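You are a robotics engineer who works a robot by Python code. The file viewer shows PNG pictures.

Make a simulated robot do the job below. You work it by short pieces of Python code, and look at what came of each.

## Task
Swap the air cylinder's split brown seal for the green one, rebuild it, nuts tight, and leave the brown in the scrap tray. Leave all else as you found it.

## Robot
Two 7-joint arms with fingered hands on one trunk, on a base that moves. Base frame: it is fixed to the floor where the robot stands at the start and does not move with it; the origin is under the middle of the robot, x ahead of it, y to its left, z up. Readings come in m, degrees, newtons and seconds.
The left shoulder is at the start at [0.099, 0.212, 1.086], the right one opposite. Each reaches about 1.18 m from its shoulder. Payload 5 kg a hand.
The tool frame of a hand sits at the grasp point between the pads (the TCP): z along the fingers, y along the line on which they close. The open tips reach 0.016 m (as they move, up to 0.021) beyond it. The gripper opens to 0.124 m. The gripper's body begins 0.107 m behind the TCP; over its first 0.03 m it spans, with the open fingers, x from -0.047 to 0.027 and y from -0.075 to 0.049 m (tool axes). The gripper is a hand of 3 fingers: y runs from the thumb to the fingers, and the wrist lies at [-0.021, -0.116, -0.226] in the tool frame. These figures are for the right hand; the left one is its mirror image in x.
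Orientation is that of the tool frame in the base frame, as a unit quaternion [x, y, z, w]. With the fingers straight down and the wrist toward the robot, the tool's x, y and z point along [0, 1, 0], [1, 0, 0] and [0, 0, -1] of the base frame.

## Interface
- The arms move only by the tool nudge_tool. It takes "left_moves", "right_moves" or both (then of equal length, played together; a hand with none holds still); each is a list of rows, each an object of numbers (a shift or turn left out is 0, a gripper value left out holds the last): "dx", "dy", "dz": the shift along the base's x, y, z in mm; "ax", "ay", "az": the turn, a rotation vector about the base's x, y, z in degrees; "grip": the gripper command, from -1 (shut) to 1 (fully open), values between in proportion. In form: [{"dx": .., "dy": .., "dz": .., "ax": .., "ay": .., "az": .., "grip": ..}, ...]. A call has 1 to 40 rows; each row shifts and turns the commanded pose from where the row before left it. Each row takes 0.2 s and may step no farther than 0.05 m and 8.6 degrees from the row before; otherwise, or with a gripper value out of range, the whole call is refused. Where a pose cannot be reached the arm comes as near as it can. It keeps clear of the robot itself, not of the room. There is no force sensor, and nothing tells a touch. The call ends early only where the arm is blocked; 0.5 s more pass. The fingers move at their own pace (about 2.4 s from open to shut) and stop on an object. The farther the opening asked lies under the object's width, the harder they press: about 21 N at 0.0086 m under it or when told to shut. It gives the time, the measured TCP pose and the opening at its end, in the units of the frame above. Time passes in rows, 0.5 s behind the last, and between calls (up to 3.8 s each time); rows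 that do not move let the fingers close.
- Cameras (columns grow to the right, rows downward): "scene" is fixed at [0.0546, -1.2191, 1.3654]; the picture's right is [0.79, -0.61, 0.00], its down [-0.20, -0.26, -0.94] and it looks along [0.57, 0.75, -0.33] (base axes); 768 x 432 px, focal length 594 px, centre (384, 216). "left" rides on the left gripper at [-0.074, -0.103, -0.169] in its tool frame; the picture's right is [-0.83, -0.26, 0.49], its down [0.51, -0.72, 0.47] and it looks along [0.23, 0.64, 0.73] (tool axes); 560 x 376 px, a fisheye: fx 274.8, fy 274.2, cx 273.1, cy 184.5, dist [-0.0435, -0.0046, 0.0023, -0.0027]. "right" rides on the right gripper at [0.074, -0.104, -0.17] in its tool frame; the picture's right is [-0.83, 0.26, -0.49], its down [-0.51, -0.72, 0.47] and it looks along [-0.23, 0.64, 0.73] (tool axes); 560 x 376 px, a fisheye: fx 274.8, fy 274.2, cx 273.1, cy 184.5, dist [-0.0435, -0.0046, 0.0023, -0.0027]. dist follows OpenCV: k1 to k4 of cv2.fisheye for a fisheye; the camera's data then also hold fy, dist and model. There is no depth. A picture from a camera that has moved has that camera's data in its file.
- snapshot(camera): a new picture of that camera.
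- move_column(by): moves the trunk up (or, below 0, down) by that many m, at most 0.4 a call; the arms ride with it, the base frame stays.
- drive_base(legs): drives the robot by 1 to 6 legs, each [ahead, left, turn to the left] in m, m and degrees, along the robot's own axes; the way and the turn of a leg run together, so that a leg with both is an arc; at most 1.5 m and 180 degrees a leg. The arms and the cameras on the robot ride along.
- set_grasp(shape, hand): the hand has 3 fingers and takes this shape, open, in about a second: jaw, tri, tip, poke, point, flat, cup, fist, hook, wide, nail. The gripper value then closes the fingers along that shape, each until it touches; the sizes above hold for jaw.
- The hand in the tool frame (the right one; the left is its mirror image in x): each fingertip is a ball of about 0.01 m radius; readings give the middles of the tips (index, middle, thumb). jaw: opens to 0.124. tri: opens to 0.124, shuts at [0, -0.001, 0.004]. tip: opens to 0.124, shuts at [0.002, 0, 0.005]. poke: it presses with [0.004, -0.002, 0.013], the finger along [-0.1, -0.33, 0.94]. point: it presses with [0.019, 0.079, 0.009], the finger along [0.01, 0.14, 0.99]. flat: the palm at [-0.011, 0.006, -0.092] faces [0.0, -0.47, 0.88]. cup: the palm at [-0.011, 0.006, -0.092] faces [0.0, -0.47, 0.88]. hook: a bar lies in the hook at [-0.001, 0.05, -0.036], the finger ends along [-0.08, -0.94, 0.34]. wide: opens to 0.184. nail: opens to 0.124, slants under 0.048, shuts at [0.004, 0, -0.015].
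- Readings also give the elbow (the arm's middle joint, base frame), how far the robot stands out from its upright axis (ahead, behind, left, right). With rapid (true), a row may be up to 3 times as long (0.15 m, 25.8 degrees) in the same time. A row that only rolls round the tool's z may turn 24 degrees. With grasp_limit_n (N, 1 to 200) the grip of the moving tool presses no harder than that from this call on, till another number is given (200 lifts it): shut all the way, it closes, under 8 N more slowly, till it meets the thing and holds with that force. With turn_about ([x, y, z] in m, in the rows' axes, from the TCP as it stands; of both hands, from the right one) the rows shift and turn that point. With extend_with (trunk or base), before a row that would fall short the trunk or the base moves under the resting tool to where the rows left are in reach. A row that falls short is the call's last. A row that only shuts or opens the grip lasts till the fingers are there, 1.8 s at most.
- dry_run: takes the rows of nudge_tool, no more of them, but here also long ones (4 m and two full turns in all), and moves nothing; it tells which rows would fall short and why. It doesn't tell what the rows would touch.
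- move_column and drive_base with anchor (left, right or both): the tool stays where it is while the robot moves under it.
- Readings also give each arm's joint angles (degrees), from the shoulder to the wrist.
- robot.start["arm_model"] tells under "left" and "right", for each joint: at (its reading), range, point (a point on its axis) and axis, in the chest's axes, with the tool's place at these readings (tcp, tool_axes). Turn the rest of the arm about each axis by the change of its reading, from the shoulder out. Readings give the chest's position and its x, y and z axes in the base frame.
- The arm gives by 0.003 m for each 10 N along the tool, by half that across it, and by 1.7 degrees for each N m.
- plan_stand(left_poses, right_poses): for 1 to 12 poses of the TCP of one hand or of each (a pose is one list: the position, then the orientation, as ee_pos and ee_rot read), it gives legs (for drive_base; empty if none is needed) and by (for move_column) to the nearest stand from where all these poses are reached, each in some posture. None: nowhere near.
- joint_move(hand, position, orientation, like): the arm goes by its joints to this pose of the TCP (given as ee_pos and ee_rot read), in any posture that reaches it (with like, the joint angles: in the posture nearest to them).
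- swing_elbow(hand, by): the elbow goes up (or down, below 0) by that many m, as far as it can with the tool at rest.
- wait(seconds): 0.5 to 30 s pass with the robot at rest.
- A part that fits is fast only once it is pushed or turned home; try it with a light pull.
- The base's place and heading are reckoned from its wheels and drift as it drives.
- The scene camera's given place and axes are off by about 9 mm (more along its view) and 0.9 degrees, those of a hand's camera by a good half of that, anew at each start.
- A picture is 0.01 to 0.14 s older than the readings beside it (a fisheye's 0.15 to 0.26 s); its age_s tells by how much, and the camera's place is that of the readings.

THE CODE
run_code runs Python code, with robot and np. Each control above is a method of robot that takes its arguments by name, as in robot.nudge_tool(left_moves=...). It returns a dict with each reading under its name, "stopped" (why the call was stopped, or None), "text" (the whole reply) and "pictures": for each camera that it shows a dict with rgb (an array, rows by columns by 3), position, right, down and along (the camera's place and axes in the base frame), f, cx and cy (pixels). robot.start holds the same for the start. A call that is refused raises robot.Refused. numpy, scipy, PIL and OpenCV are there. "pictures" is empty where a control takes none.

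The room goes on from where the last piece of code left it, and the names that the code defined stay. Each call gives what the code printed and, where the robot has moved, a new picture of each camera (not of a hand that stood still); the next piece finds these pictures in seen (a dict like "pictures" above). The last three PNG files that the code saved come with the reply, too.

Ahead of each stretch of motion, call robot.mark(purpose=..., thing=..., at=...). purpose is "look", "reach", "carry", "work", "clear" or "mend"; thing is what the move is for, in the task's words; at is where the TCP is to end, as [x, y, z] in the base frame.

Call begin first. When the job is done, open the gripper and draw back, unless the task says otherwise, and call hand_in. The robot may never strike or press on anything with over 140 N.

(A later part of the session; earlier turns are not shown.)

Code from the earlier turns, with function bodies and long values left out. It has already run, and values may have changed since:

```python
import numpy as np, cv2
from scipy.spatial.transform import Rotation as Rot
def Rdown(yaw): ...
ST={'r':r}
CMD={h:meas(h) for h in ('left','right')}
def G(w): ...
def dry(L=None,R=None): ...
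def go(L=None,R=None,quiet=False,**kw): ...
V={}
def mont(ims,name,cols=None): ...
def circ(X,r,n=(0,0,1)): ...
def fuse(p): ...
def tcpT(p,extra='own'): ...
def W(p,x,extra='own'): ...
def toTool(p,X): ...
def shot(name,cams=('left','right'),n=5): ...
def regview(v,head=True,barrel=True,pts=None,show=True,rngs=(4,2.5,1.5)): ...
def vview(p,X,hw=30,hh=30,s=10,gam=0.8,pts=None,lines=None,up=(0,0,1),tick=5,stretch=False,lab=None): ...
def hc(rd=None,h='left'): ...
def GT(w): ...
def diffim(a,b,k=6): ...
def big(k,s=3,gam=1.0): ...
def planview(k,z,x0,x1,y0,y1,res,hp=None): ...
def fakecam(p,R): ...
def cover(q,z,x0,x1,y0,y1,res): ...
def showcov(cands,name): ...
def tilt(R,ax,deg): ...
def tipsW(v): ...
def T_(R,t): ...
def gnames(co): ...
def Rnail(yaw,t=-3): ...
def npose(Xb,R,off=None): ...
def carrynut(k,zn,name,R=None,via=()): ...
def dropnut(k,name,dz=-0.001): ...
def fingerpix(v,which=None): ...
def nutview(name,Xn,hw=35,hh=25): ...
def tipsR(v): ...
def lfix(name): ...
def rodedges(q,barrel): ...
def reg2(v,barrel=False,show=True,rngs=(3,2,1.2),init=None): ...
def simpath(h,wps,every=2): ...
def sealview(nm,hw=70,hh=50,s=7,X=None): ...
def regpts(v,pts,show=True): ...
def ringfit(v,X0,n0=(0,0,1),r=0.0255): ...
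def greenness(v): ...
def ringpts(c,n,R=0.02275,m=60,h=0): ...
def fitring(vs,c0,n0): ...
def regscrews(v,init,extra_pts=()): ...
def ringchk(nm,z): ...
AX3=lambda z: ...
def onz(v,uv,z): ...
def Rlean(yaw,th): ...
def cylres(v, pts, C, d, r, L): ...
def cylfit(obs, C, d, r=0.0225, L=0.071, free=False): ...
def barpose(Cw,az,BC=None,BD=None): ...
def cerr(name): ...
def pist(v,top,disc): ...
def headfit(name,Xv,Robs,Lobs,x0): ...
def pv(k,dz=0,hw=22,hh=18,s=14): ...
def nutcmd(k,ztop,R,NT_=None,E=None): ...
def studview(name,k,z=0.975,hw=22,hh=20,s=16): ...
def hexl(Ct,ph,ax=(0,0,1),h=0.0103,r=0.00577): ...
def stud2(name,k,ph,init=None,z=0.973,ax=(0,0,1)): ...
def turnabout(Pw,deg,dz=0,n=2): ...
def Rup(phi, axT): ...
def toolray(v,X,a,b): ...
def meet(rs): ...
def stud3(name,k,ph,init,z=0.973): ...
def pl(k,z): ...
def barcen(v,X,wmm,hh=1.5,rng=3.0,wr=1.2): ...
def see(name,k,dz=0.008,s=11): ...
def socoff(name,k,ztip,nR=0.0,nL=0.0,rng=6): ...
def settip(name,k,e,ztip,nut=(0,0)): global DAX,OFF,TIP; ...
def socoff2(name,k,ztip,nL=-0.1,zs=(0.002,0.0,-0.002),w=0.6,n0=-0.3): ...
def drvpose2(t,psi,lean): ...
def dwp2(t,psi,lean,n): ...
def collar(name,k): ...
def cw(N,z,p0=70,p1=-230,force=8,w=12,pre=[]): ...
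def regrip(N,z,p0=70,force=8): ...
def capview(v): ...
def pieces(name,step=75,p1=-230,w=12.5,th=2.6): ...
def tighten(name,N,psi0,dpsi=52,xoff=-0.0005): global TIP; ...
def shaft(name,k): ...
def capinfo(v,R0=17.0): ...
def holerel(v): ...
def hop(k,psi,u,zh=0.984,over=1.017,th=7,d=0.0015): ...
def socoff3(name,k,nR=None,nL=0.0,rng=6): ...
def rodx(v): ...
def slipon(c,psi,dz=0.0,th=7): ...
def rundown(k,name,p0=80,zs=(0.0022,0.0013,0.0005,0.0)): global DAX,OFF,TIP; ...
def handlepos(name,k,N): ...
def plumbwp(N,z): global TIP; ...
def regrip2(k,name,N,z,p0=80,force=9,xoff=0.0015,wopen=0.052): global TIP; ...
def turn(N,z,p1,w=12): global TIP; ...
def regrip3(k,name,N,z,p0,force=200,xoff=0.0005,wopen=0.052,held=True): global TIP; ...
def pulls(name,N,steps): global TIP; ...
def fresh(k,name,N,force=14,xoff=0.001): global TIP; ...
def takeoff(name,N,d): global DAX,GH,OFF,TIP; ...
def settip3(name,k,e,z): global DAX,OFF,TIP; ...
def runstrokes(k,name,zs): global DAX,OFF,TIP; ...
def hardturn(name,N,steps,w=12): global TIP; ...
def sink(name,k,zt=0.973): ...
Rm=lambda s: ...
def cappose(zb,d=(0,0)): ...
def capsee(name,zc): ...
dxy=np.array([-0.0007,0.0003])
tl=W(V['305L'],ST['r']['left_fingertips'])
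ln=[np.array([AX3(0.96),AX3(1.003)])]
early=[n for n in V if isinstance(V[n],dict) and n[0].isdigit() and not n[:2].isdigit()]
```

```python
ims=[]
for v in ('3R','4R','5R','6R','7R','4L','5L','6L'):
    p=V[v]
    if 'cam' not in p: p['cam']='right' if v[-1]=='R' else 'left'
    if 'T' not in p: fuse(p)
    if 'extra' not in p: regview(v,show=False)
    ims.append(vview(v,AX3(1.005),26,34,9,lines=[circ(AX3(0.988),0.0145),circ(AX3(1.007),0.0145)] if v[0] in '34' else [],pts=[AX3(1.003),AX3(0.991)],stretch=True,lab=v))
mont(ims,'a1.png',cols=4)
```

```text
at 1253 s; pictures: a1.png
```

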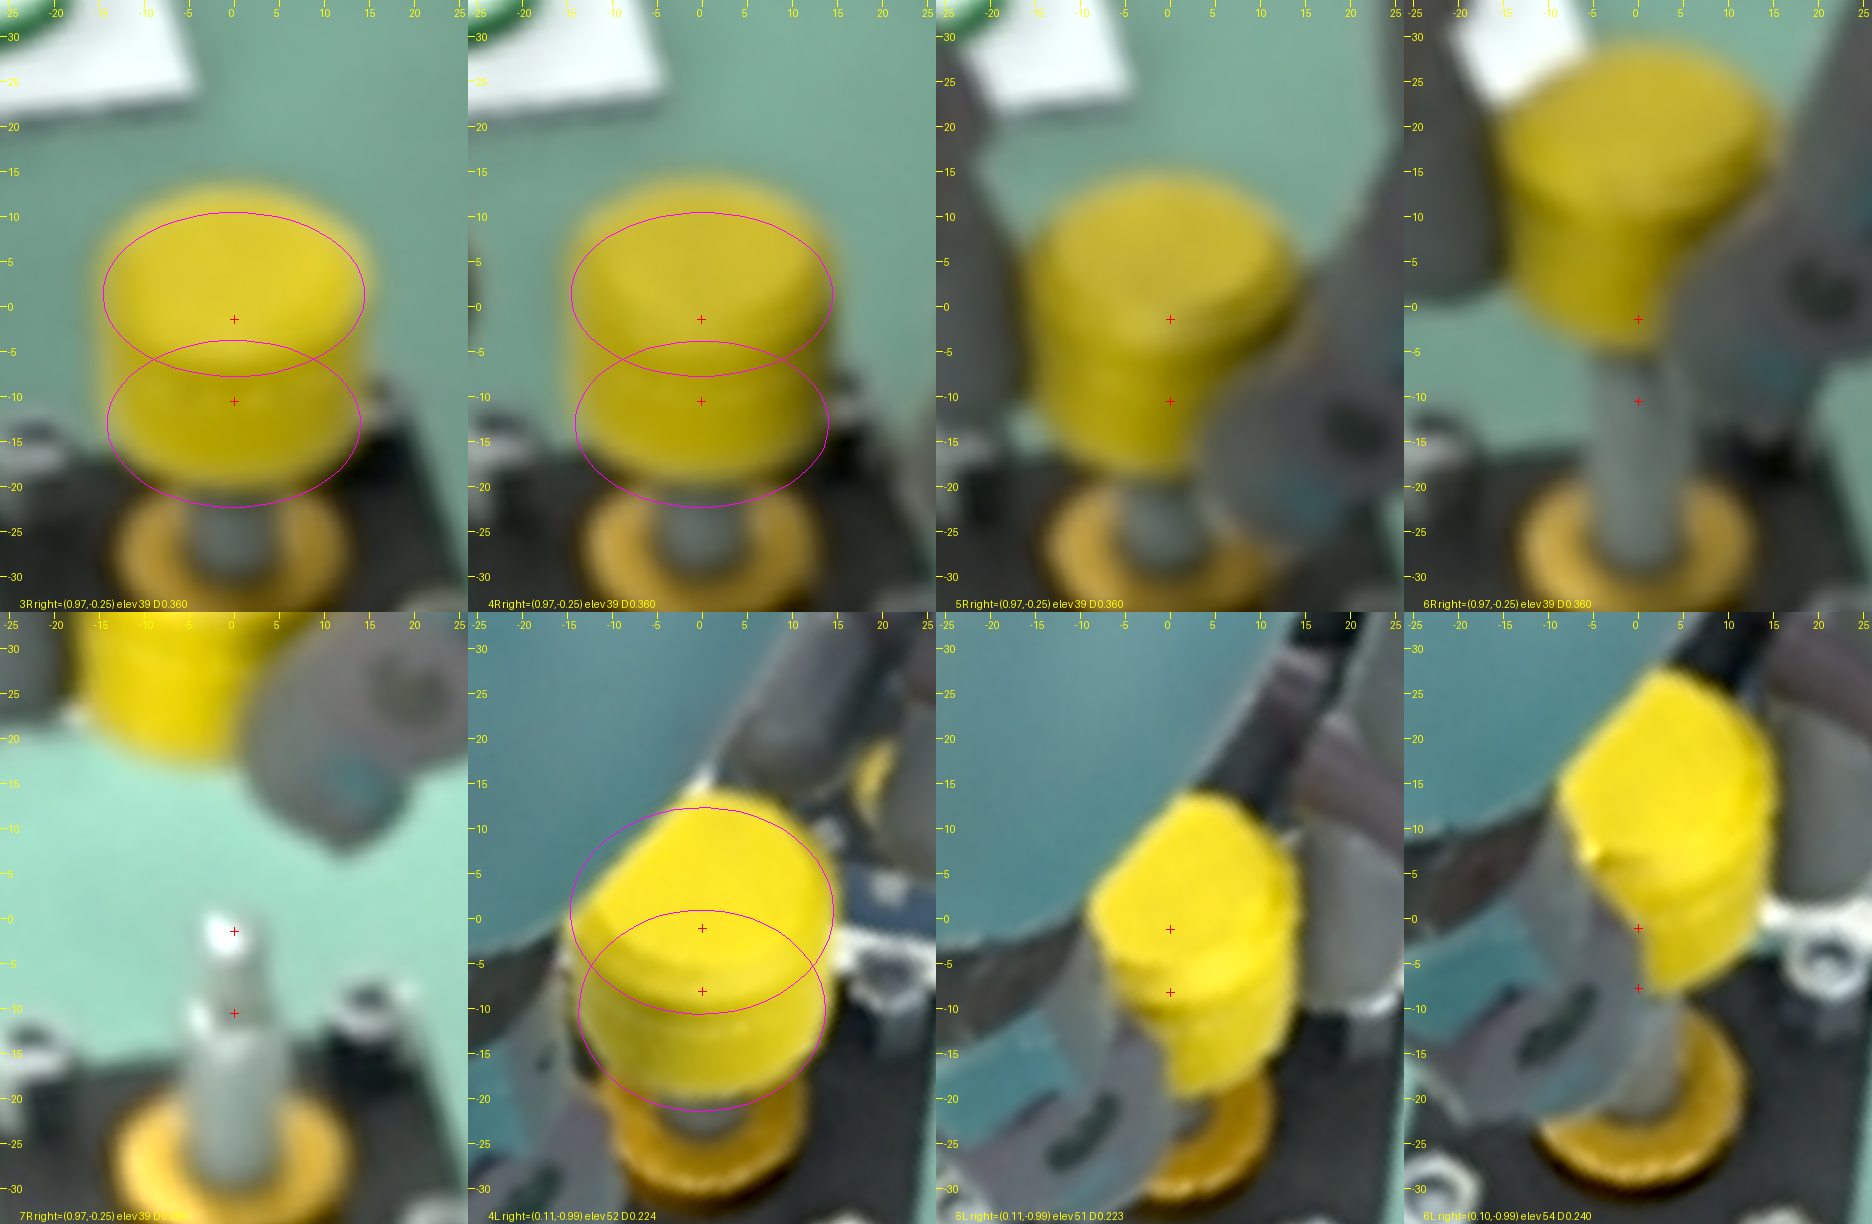

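```python
robot.mark(purpose="mend",thing="cap",at=[0.70,-0.25,0.838])
go([dict(d=[0,0,0.014],n=3,g=-1)],grasp_limit_n=9);print(ST['r']['left_fingertips'],hc())
shot('306');regview('306L',show=False);regview('306R',show=False)
tl=W(V['306L'],ST['r']['left_fingertips']);ln=[np.array([AX3(0.96),AX3(1.003)])]
mont([vview('306L',AX3(1.025),45,45,10,lines=ln,pts=[AX3(1.003)]+list(tl)),vview('306R',AX3(1.025),45,45,10,lines=ln,pts=[AX3(1.003)]+list(tl),stretch=True)],'a1.png')
```

```text
t 1254.6 stopped: None chest [0.1734, -0.3732, 1.3367]
left [ 0.7484 -0.4162  1.0254] err mm [ 0.2 -0.7 -3.1] deg [ 0.09 -0.04  1.7 ] w 0.0116 q [113.6, 37.0, -108.5, 122.9, 50.3, -52.0, 61.9]
right [ 0.8728 -0.6378  1.0039] err mm [ 2.8 -2.8  3.9] deg [ 0.01  0.34 -0.24] w 0.0498 q [75.4, 49.9, -54.2, 86.3, 100.5, -78.2, -57.5]
[[-0.0075, 0.01, 0.0034], [0.016, 0.0157, 0.0051], [0.0004, -0.0167, 0.0034]] (array([ 7.4, -0.1]), np.float64(18.0))
at 1255 s; pictures: scene, left, a1.png
```

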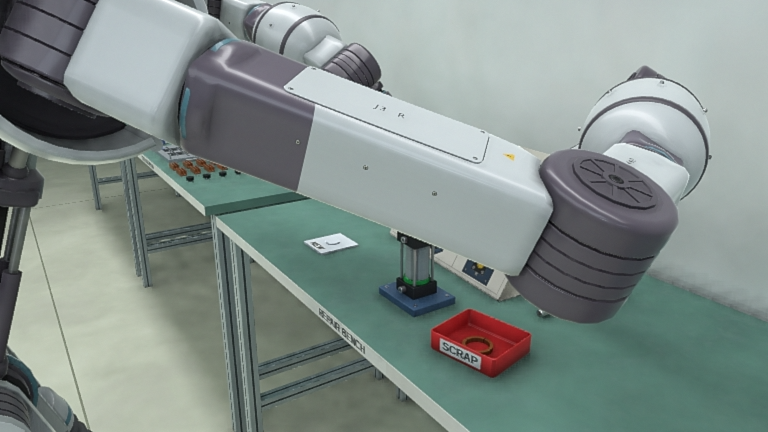

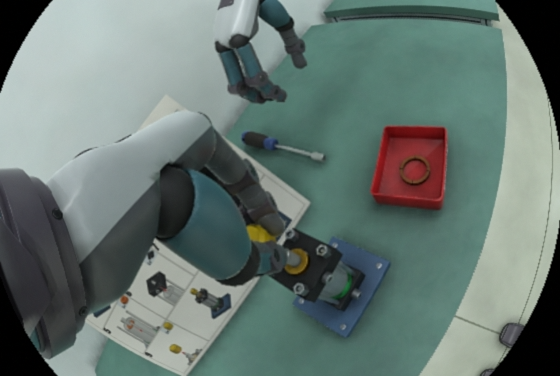

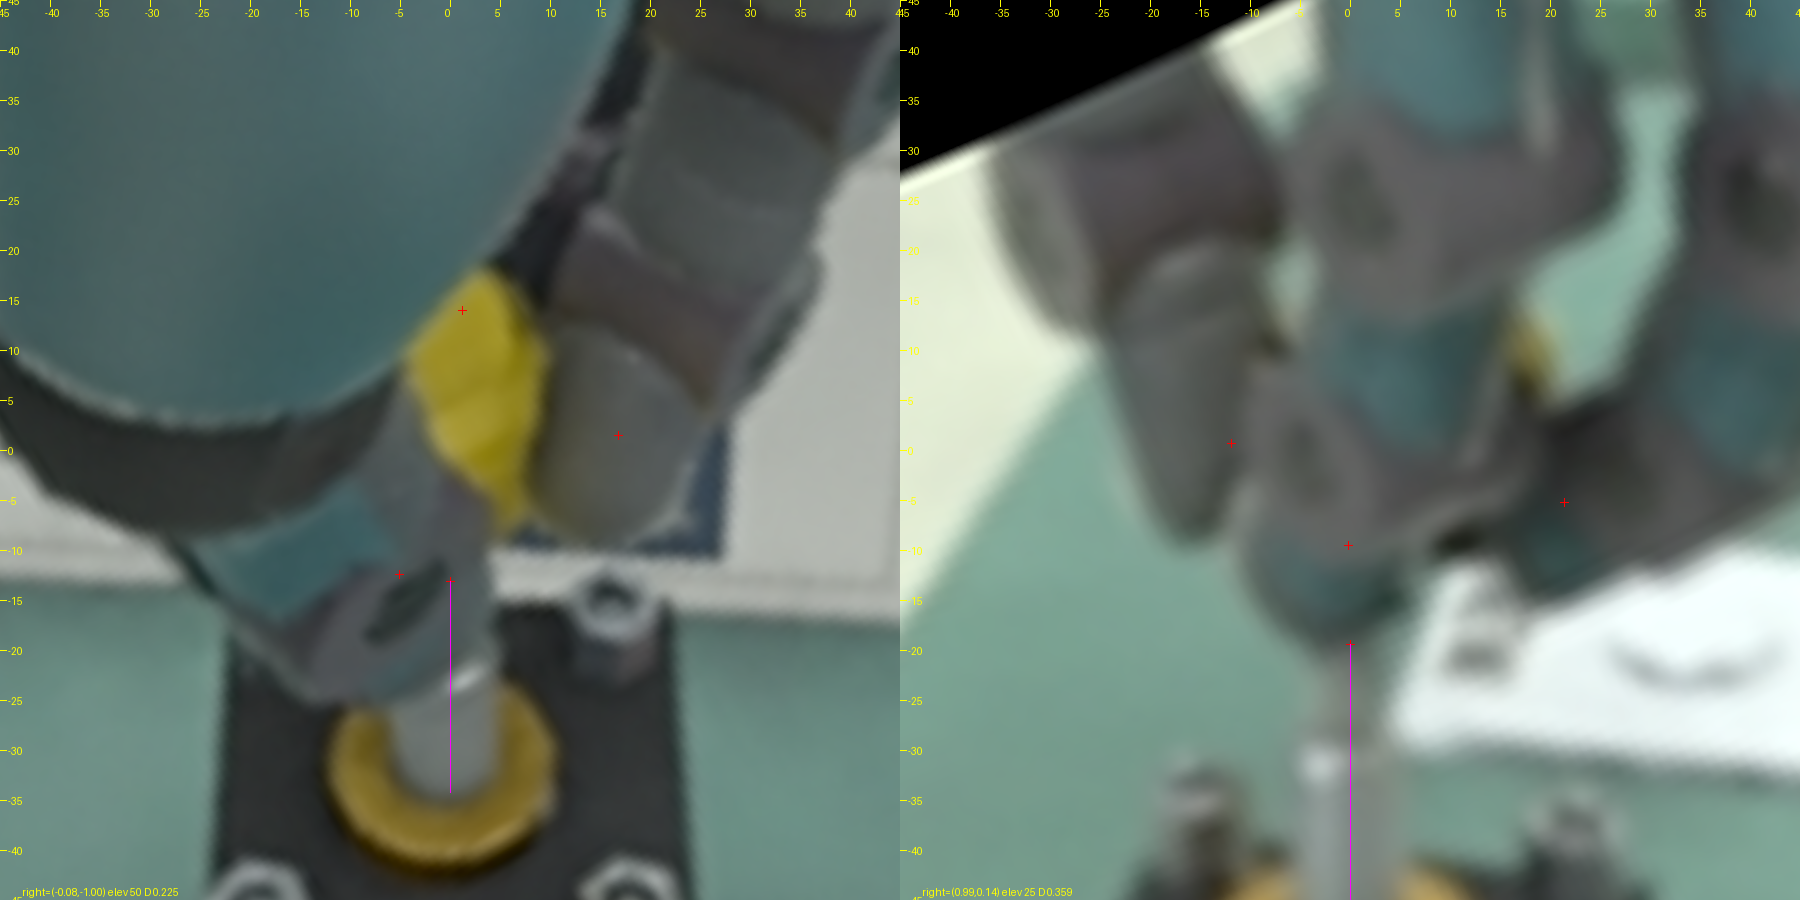

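```python
RC=Rdown(-12);pS=np.array([0.70,-0.26,0.8405])
wL=[dict(d=[0,0.012,0.006],n=1),dict(p=[0.735,-0.345,1.025],R=Rdown(-34),n=3),dict(p=[0.705,-0.275,0.93],R=Rdown(-18),n=4),dict(p=pS+[0,0,0.012],R=RC,n=3),dict(p=pS,n=2),dict(n=1)]
t_=dry(L=wL)
if 'every row' in t_:
    go(L=wL);print(ST['r']['left_fingertips'],hc())
    shot('307',cams=('left','right','scene'));regview('307R',show=False)
    X=W(V['307L'],[0.008,0,0.004]);tl=W(V['307L'],ST['r']['left_fingertips']);print(X,tl)
    mont([vview('307L',X,35,35,9,pts=list(tl)),vview('307R',X,35,35,9,pts=list(tl),stretch=True),vview('307S',X,35,35,9,stretch=True)],'a1.png')
```

```text
14 rows: every row is in reach
left fingertips at the last pose, as now bent (base frame): [[0.707, -0.271, 0.835], [0.718, -0.248, 0.833], [0.683, -0.258, 0.835]]
t 1257.8 stopped: None chest [0.1736, -0.3731, 1.3365]
left [ 0.7024 -0.2612  0.8386] err mm [ 2.4 -1.2 -1.9] deg [0.25 0.06 2.02] w 0.0095 q [94.7, 49.2, -114.9, 126.2, 21.4, -63.7, 91.3]
right [ 0.873  -0.6376  1.0042] err mm [ 3.  -2.6  4.2] deg [ 0.01  0.34 -0.24] w 0.0498 q [75.5, 49.9, -54.2, 86.3, 100.5, -78.3, -57.4]
[[-0.0078, 0.0084, 0.0041], [0.0152, 0.0162, 0.0054], [-0.0001, -0.0184, 0.0031]] (array([ 8.4, -1.5]), np.float64(18.9))
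[ 0.7029 -0.253   0.8341] [[ 0.7084 -0.27    0.8339]
 [ 0.7201 -0.2487  0.8326]
 [ 0.6833 -0.2578  0.835 ]]
at 1258 s; pictures: scene, left, a1.png
```

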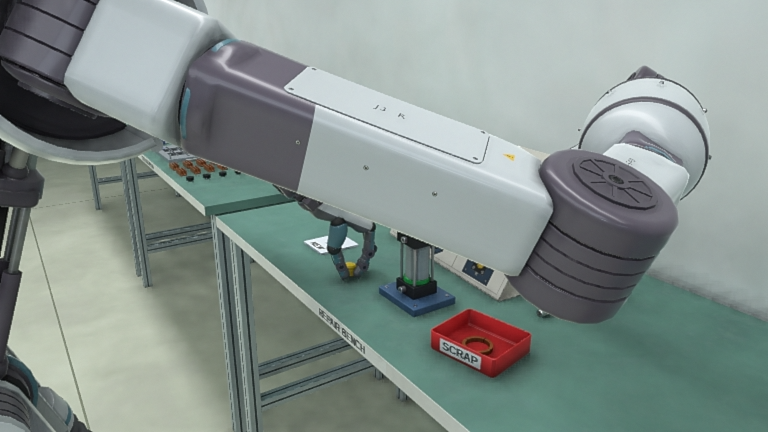

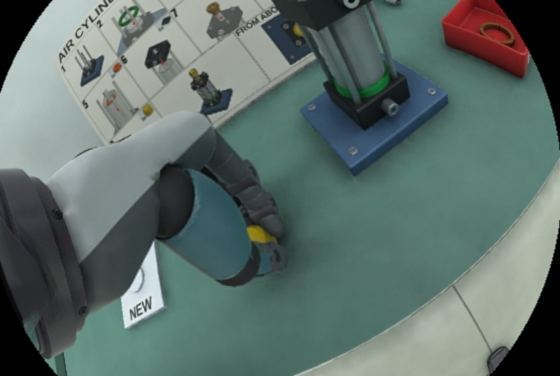

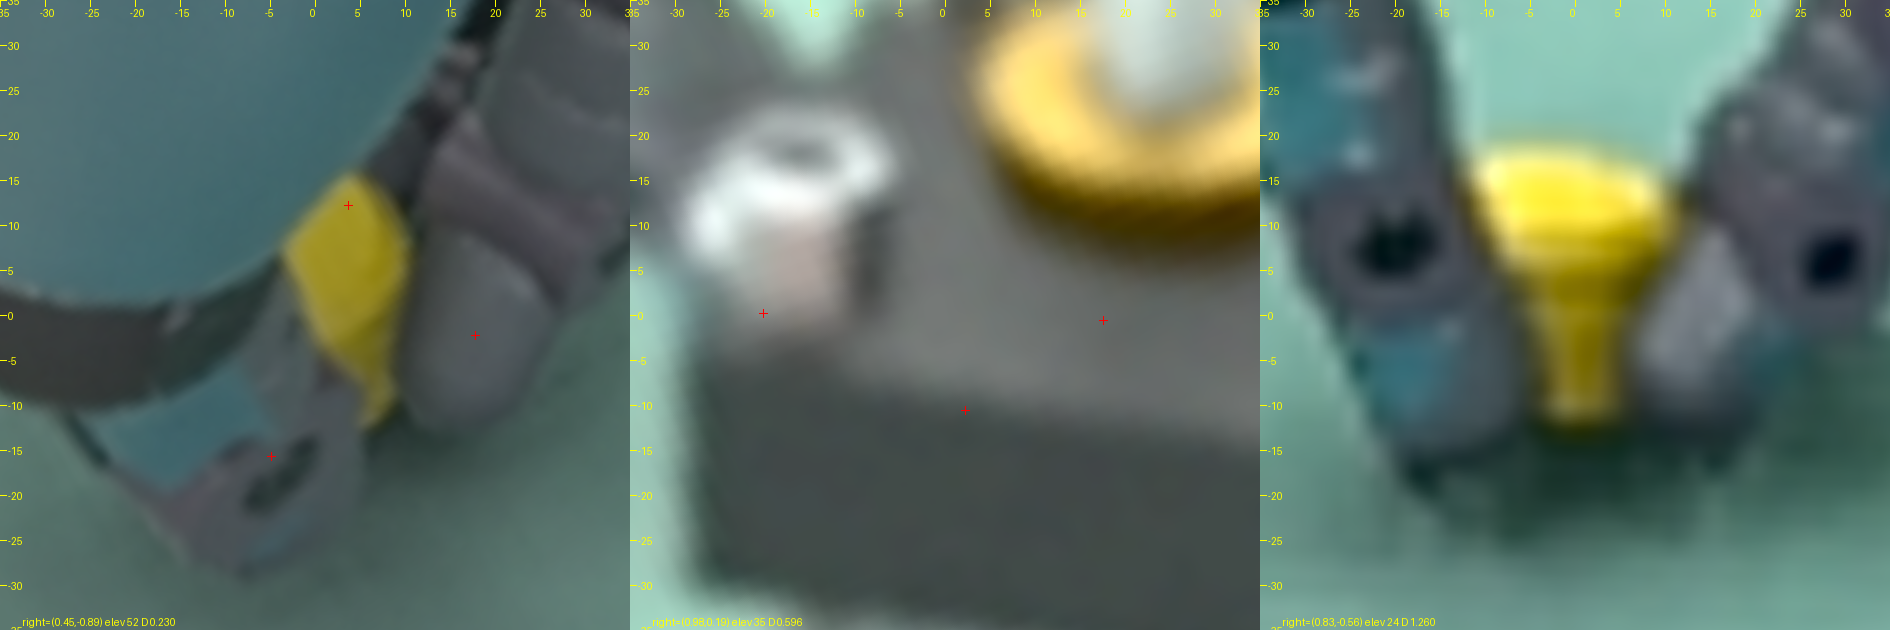

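```python
go([dict(n=1,g=G(0.056)),dict(n=1)])
shot('308',cams=('left','scene'))
X=np.r_[W(V['308L'],[0.011,0,0.004])[:2],0.830];tl=W(V['308L'],ST['r']['left_fingertips']);print(X)
mont([vview('308L',X,35,35,12,pts=list(tl),lines=[circ(X-[0,0,0.011],0.015),circ(X+[0,0,0.008],0.015)]),vview('308S',X,35,35,12,stretch=True)],'a1.png')
```

```text
t 1259.9 stopped: None chest [0.1736, -0.3732, 1.3364]
left [ 0.7023 -0.2613  0.8384] err mm [ 2.3 -1.3 -2.1] deg [0.25 0.06 2.02] w 0.056 q [94.7, 49.2, -114.9, 126.2, 21.4, -63.7, 91.3]
right [ 0.8728 -0.6377  1.0037] err mm [ 2.8 -2.7  3.7] deg [ 0.01  0.34 -0.24] w 0.0498 q [75.5, 49.9, -54.2, 86.3, 100.5, -78.2, -57.4]
[ 0.7033 -0.2502  0.83  ]
at 1260 s; pictures: scene, left, a1.png
```

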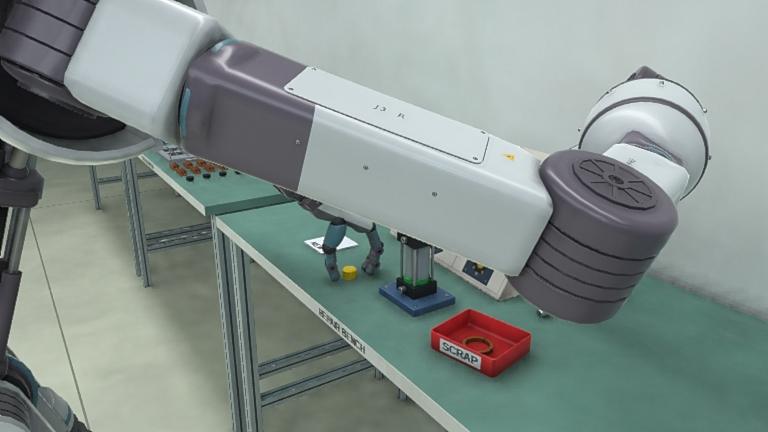

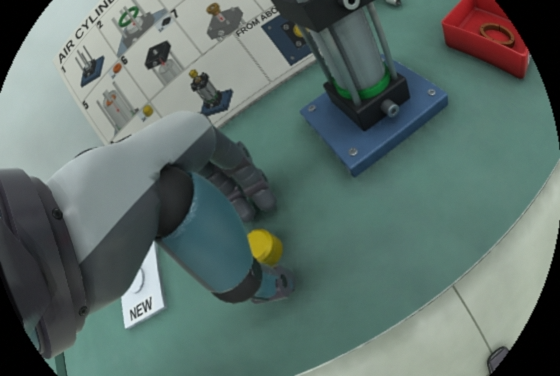

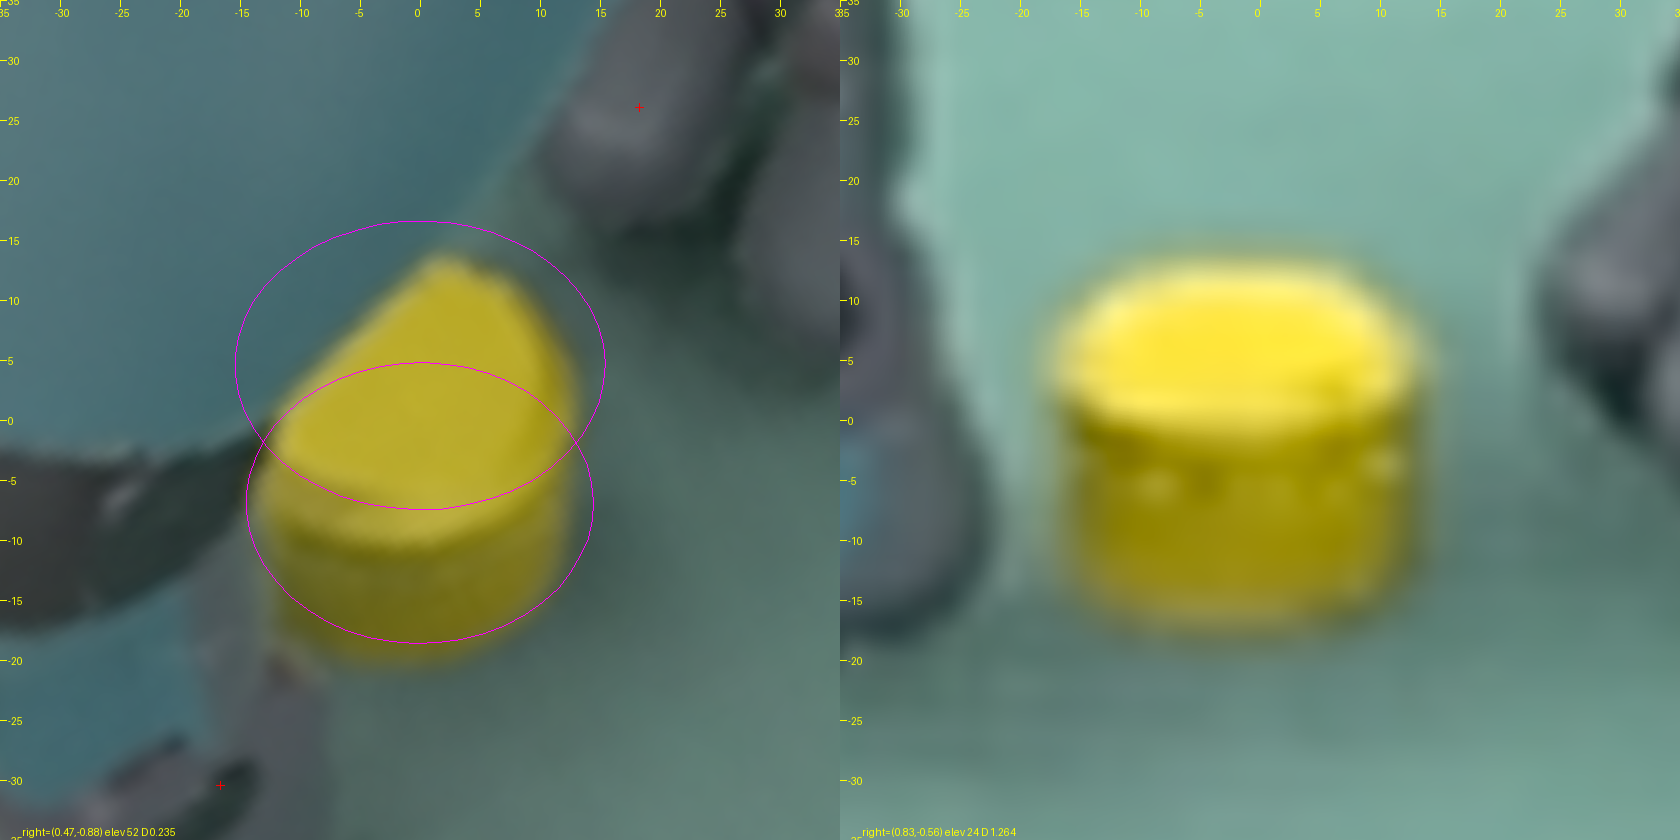

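```python
Rt=CMD['left'][1]
go([dict(d=Rt.apply([0.0108,-0.0028,0]),n=1),dict(n=1)],quiet=True)
shot('309',cams=('left',))
X=np.r_[W(V['309L'],[0.0,-0.001,0.004])[:2],0.830];tl=W(V['309L'],ST['r']['left_fingertips']);print(X,ST['r']['left_ee_pos'])
mont([vview('309L',X,28,28,15,pts=list(tl),lines=[circ(X-[0,0,0.011],0.015),circ(X+[0,0,0.008],0.015)],tick=2)],'a1.png')
```

```text
[ 0.6992 -0.2498  0.83  ] [0.7008, -0.2508, 0.8389]
at 1261 s; pictures: scene, left, a1.png
```

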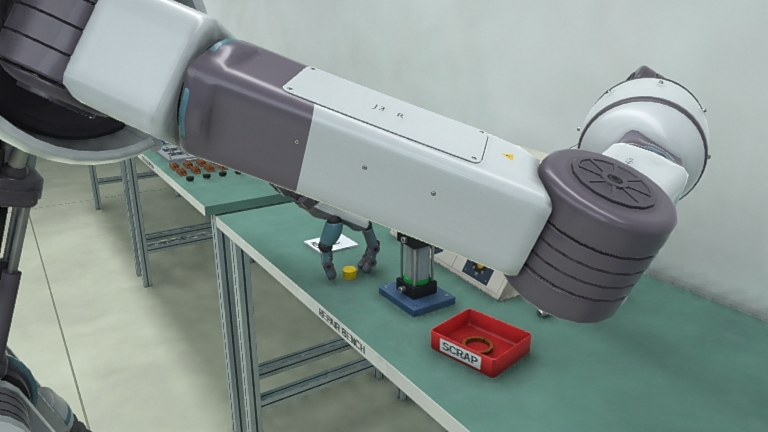

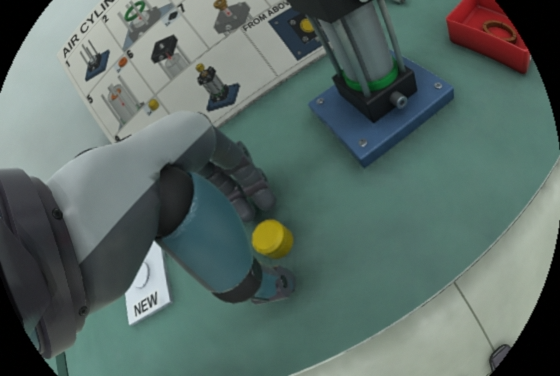

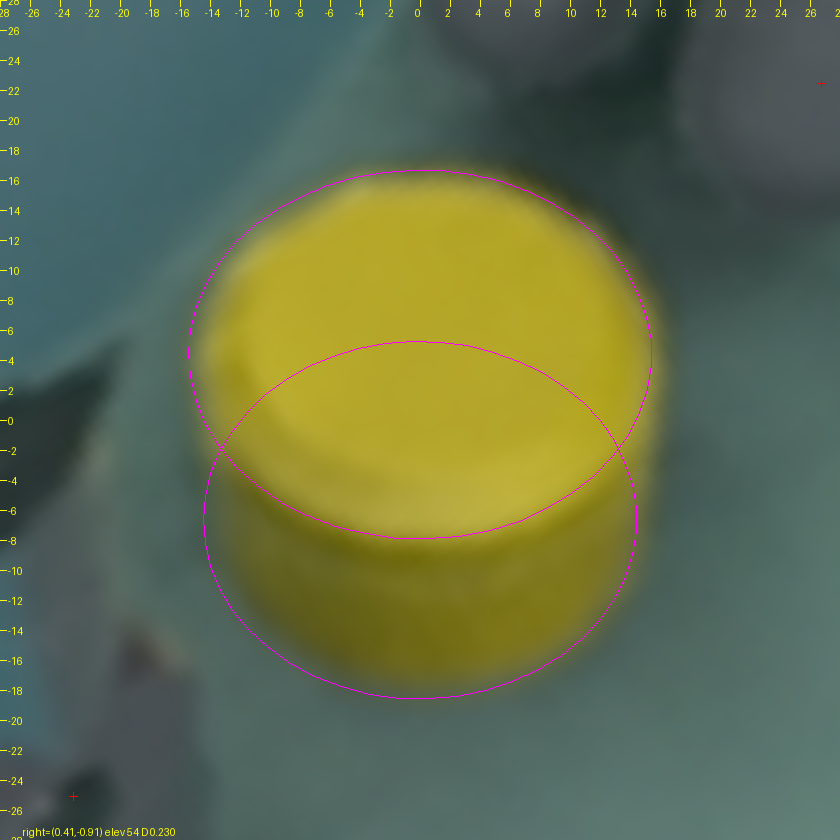

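```python
go([dict(n=1,g=-1)],grasp_limit_n=12,quiet=True);print(ST['r']['left_fingertips'],hc())
shot('310',cams=('left',))
CB=toTool(V['309L'],np.r_[X[:2]+0.0005*np.array([0.41,-0.91]),0.8195]);print(CB)
def capmodel(v,cb=None,ax=None):
    cb=W(V[v],CB) if cb is None else cb;ax=(W(V[v],CB+CAX)-W(V[v],CB)) if ax is None else ax
    return [circ(cb,0.0145,ax),circ(cb+ax*0.0185,0.015,ax)]
CAX=tcpT(V['309L'])[:3,:3].T@[0,0,1.]
mont([vview(v,W(V[v],CB+CAX*0.011),26,26,15,lines=capmodel(v),tick=2) for v in ('309L','310L')],'a1.png')
```

```text
[[-0.0093, 0.0222, 0.0036], [0.0162, 0.0183, 0.0045], [0.0005, -0.0207, 0.0032]] (array([0.6, 1.9]), np.float64(22.6))
[-0.0004 -0.0007  0.0186]
at 1263 s; pictures: scene, left, a1.png
```

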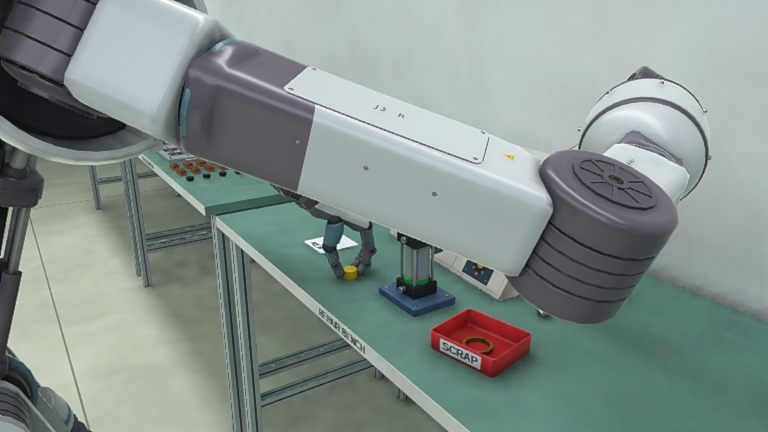

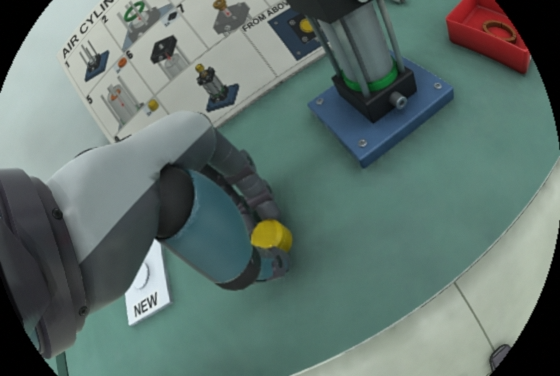

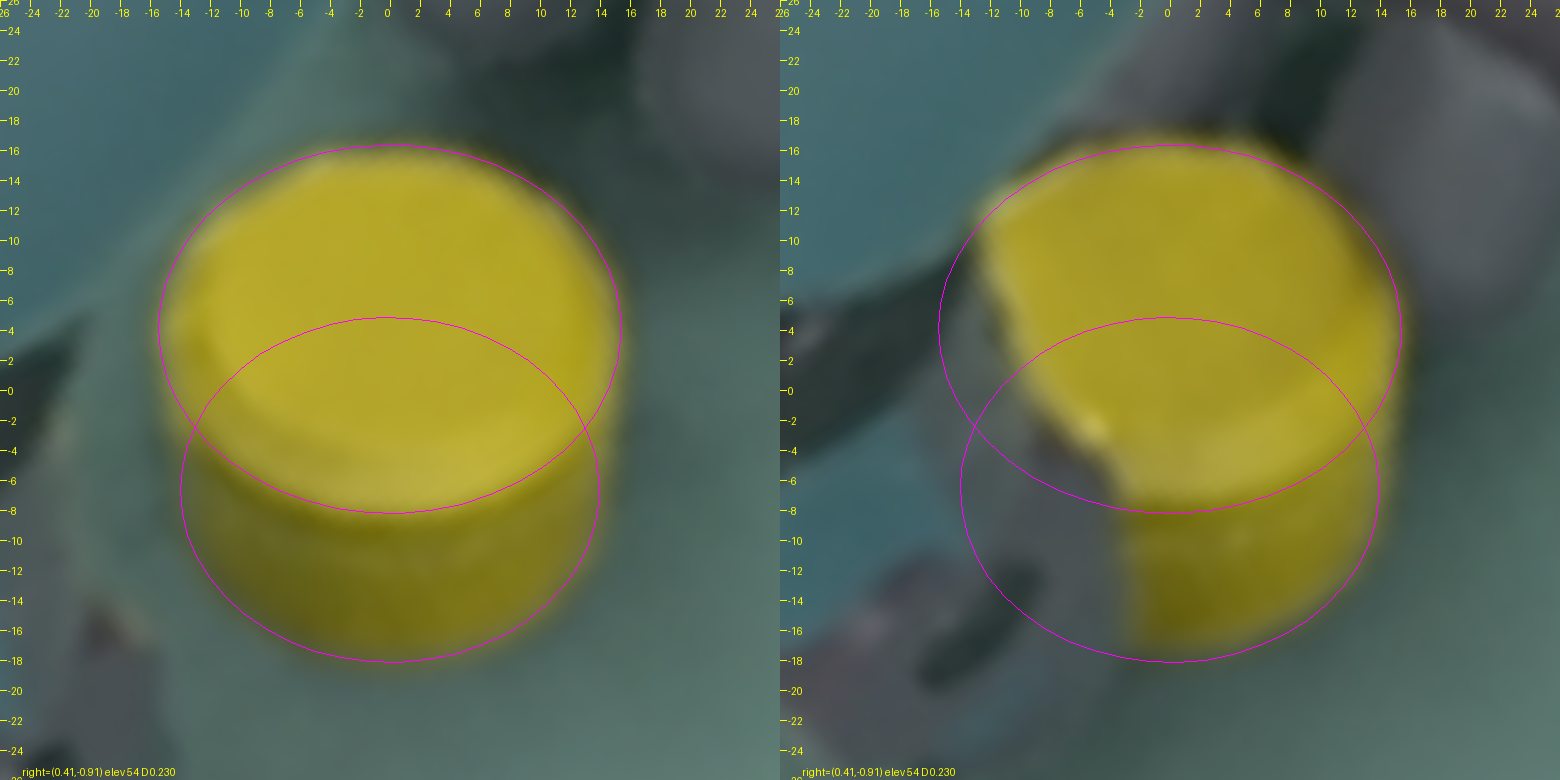

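```python
CB=CB+tcpT(V['310L'])[:3,:3].T@np.array([0.91,0.41,0])*0.001
Rerr=Rot.from_matrix(tcpT(V['310L'])[:3,:3])*CMD['left'][1].inv();print(np.degrees(Rerr.as_rotvec()),CAX)
U=np.array([0.97,0.243]);offL=np.array([0.0005,-0.0005,-0.0015]);RC0=CMD['left'][1]
def capwp(zb,du,th,dn=0.0,dpsi=0.0,n=1):
    R=Rot.from_rotvec(np.radians(th)*np.array([-U[1],U[0],0]))*Rot.from_euler('z',dpsi,degrees=True)*RC0
    return dict(p=AX3(zb)+np.r_[U*du+np.array([-U[1],U[0]])*dn,0]-(Rerr*R).apply(CB)-offL,R=R,n=n)
w1=capwp(1.007,0.0015,6,n=2)
wL=[dict(d=[0,0,0.012],n=1),dict(p=[0.705,-0.27,0.93],n=3),dict(p=[0.73,-0.335,1.04],R=w1['R'],n=4),capwp(1.02,0.0015,6,n=3),w1,dict(n=1)]
t_=dry(L=wL)
def capsee(name,zc,s=16):
    shot(name);regview(name+'L',show=False);regview(name+'R',show=False)
    v=name+'L';cb=W(V[v],CB);e=(cb-AX3(1.003))*1000;print('by left pose: along',round(e[:2]@U,2),'across',round(e[:2]@[-U[1],U[0]],2),'z over rod end',round(e[2],1),hc(),ST['r']['left_fingertips'],'zerr',round((ST['r']['left_ee_pos'][2]-CMD['left'][0][2])*1000,1))
    ln=capmodel(v)+[np.array([AX3(0.96),AX3(1.003)])]
    mont([vview(name+'L',AX3(zc),24,28,s,lines=ln,pts=[AX3(1.003)],tick=2),vview(name+'R',AX3(zc),24,28,s,lines=ln,pts=[AX3(1.003)],stretch=True,tick=2)],'a1.png')
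if 'every row' in t_:
    robot.mark(purpose="carry",thing="cap",at=list(w1['p']))
    go(L=wL);capsee('311',1.005)
```

```text
[0.1424 0.0864 2.0348] [ 0.0005 -0.0017 -1.    ]
14 rows: every row is in reach
left fingertips at the last pose, as now bent (base frame): [[0.773, -0.424, 1.019], [0.772, -0.398, 1.017], [0.731, -0.407, 1.024]]
t 1265.9 stopped: None chest [0.1747, -0.3733, 1.3354]
left [ 0.751  -0.4108  1.0267] err mm [-1.1 -1.1 -0.3] deg [ 0.19 -0.11  1.84] w 0.0215 q [110.5, 33.1, -102.9, 120.9, 54.6, -72.4, 87.0]
right [ 0.8729 -0.6379  1.0038] err mm [ 2.9 -2.9  3.8] deg [ 0.12  0.22 -0.36] w 0.0498 q [75.6, 50.0, -54.2, 86.4, 100.5, -78.3, -57.4]
by left pose: along 1.87 across 1.16 z over rod end 5.0 (array([-1.3,  0.8]), np.float64(22.9)) [[-0.0094, 0.0222, 0.0051], [0.0152, 0.0167, 0.0038], [-0.0005, -0.022, 0.0034]] zerr -0.3
at 1266 s; pictures: scene, left, a1.png
```

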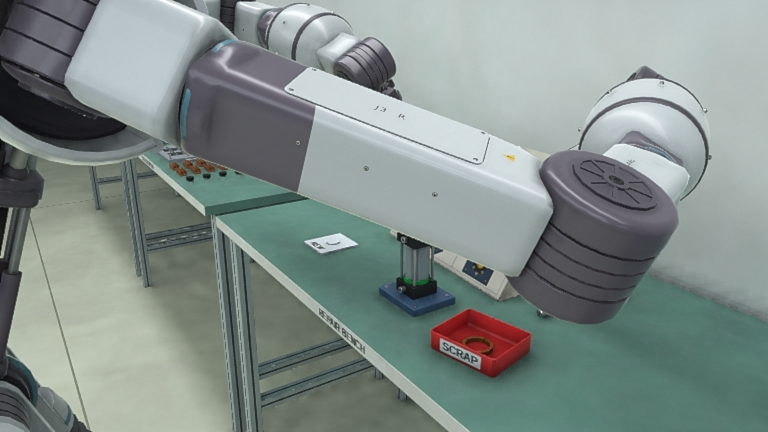

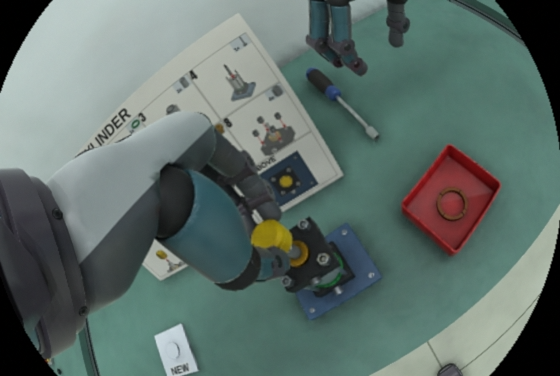

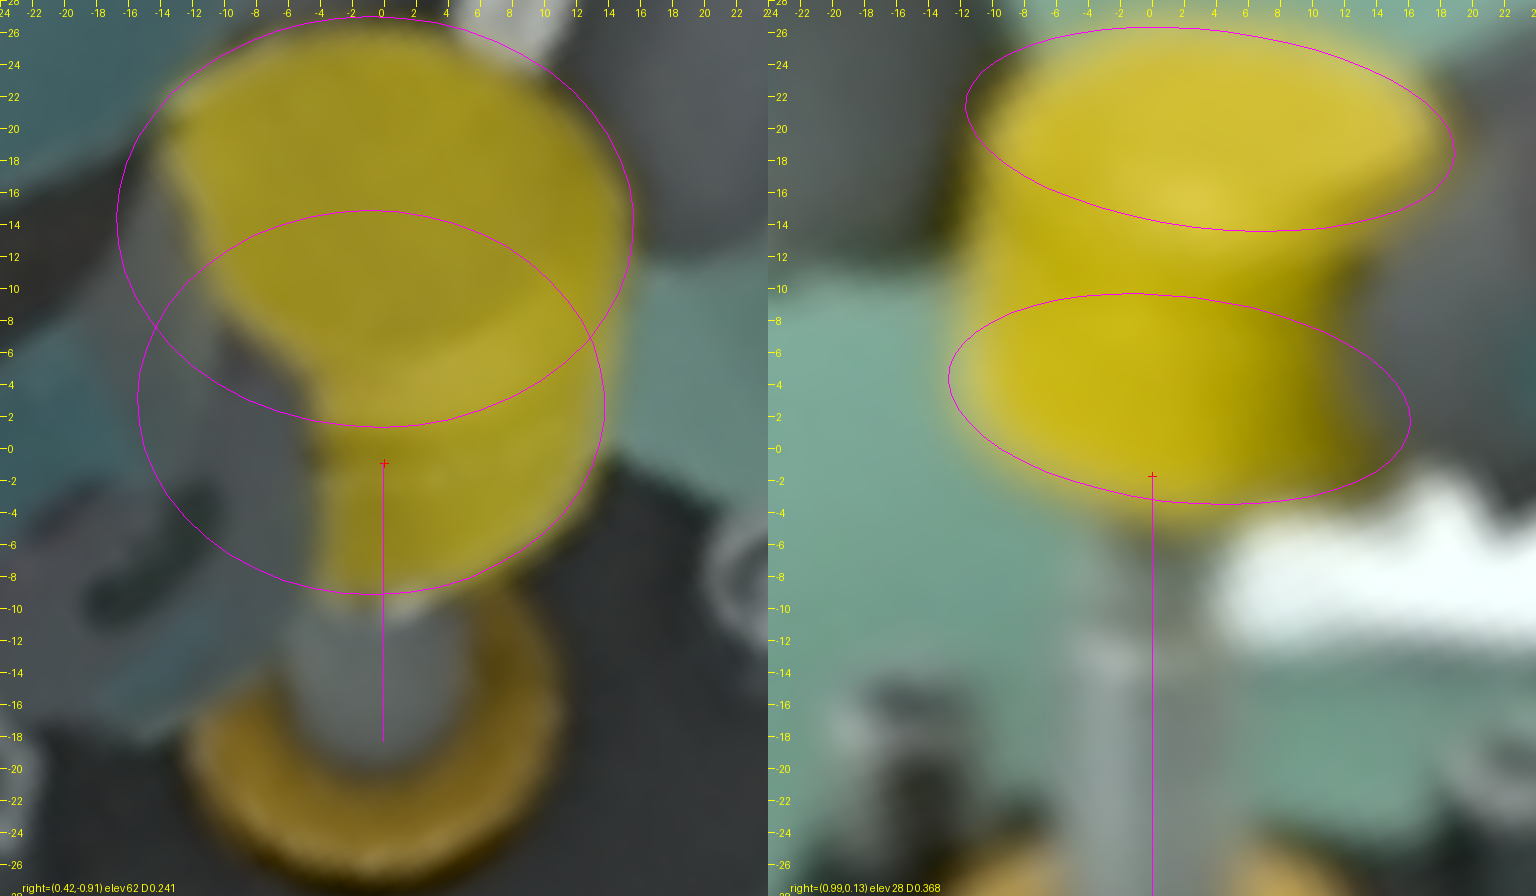

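```python
CB=CB-CAX*0.0008;offL=offL+[0,0,0.0008]
robot.mark(purpose="work",thing="cap",at=list(capwp(0.991,0,0)['p']))
print(capwp(1.0062,0.0015,6)['p'],CMD['left'][0])
go([capwp(1.0018,0.0013,6,dn=-0.0005,n=2),dict(n=1)],quiet=True);capsee('312',1.002)
```

```text
[ 0.7522 -0.4096  1.0262] [ 0.7521 -0.4097  1.027 ]
by left pose: along 2.32 across 0.7 z over rod end -0.1 (array([-0.5,  0.5]), np.float64(22.5)) [[-0.0096, 0.0211, 0.0038], [0.0152, 0.0167, 0.0038], [-0.0005, -0.022, 0.0034]] zerr 0.3
at 1267 s; pictures: scene, a1.png
```

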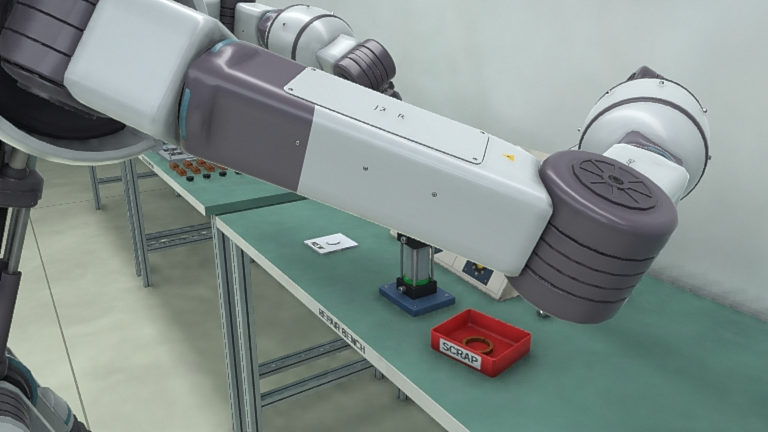

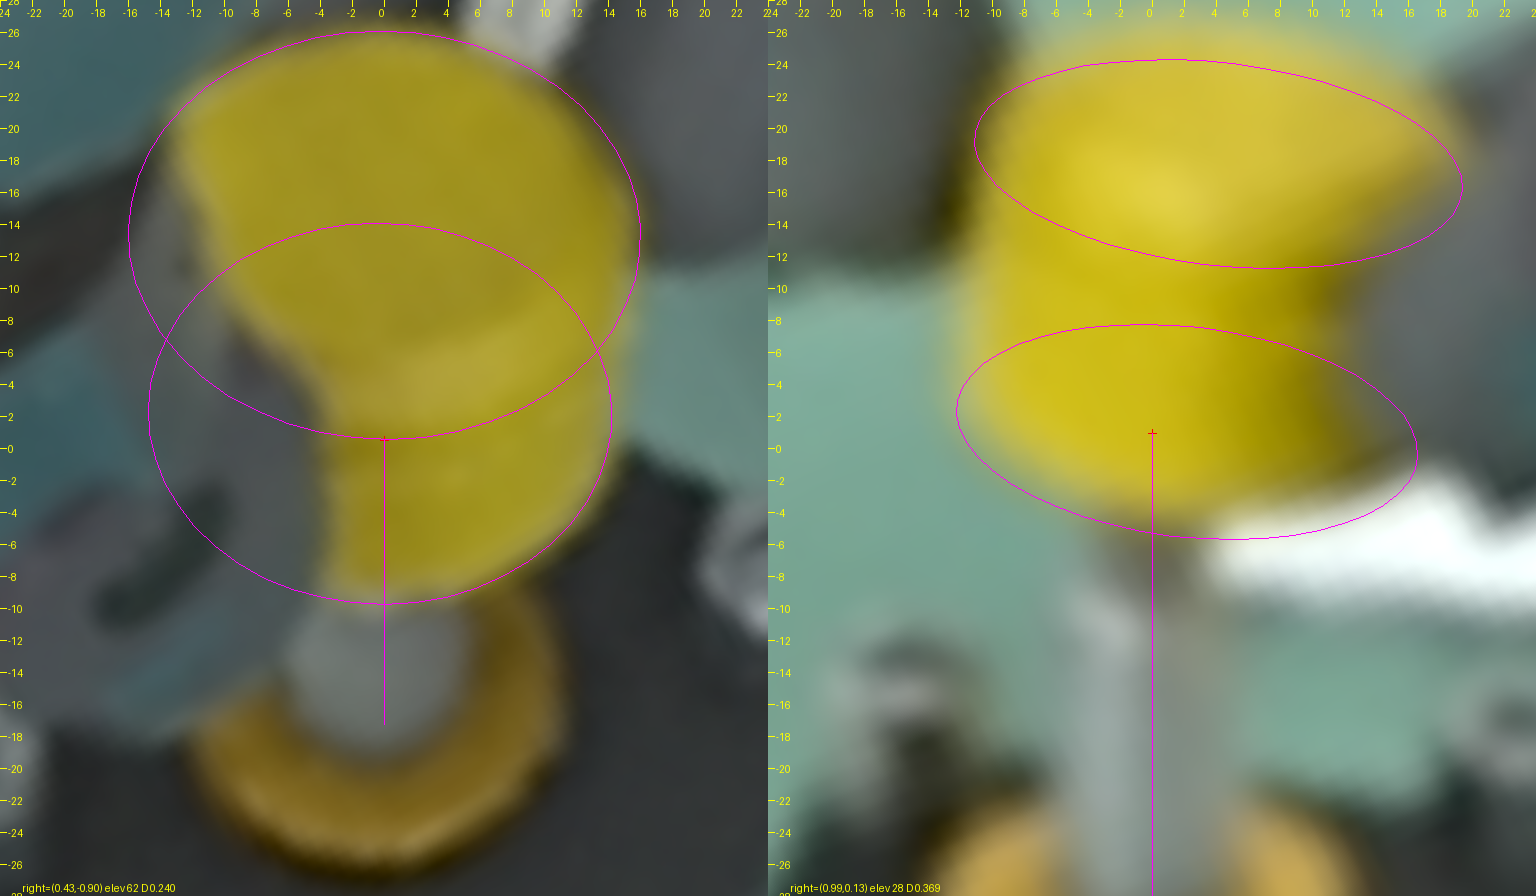

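```python
go([capwp(1.0008,0.0008,6,dn=-0.0006,n=1),capwp(1.0005,-0.0016,6,dn=-0.0006,n=3),dict(n=1)],quiet=True);capsee('313',1.002)
```

```text
by left pose: along 0.47 across -0.37 z over rod end 0.3 (array([-0.4,  0.8]), np.float64(22.3)) [[-0.0096, 0.0211, 0.0038], [0.0152, 0.0167, 0.0038], [-0.0005, -0.0215, 0.0027]] zerr 1.4
at 1268 s; pictures: scene, a1.png
```

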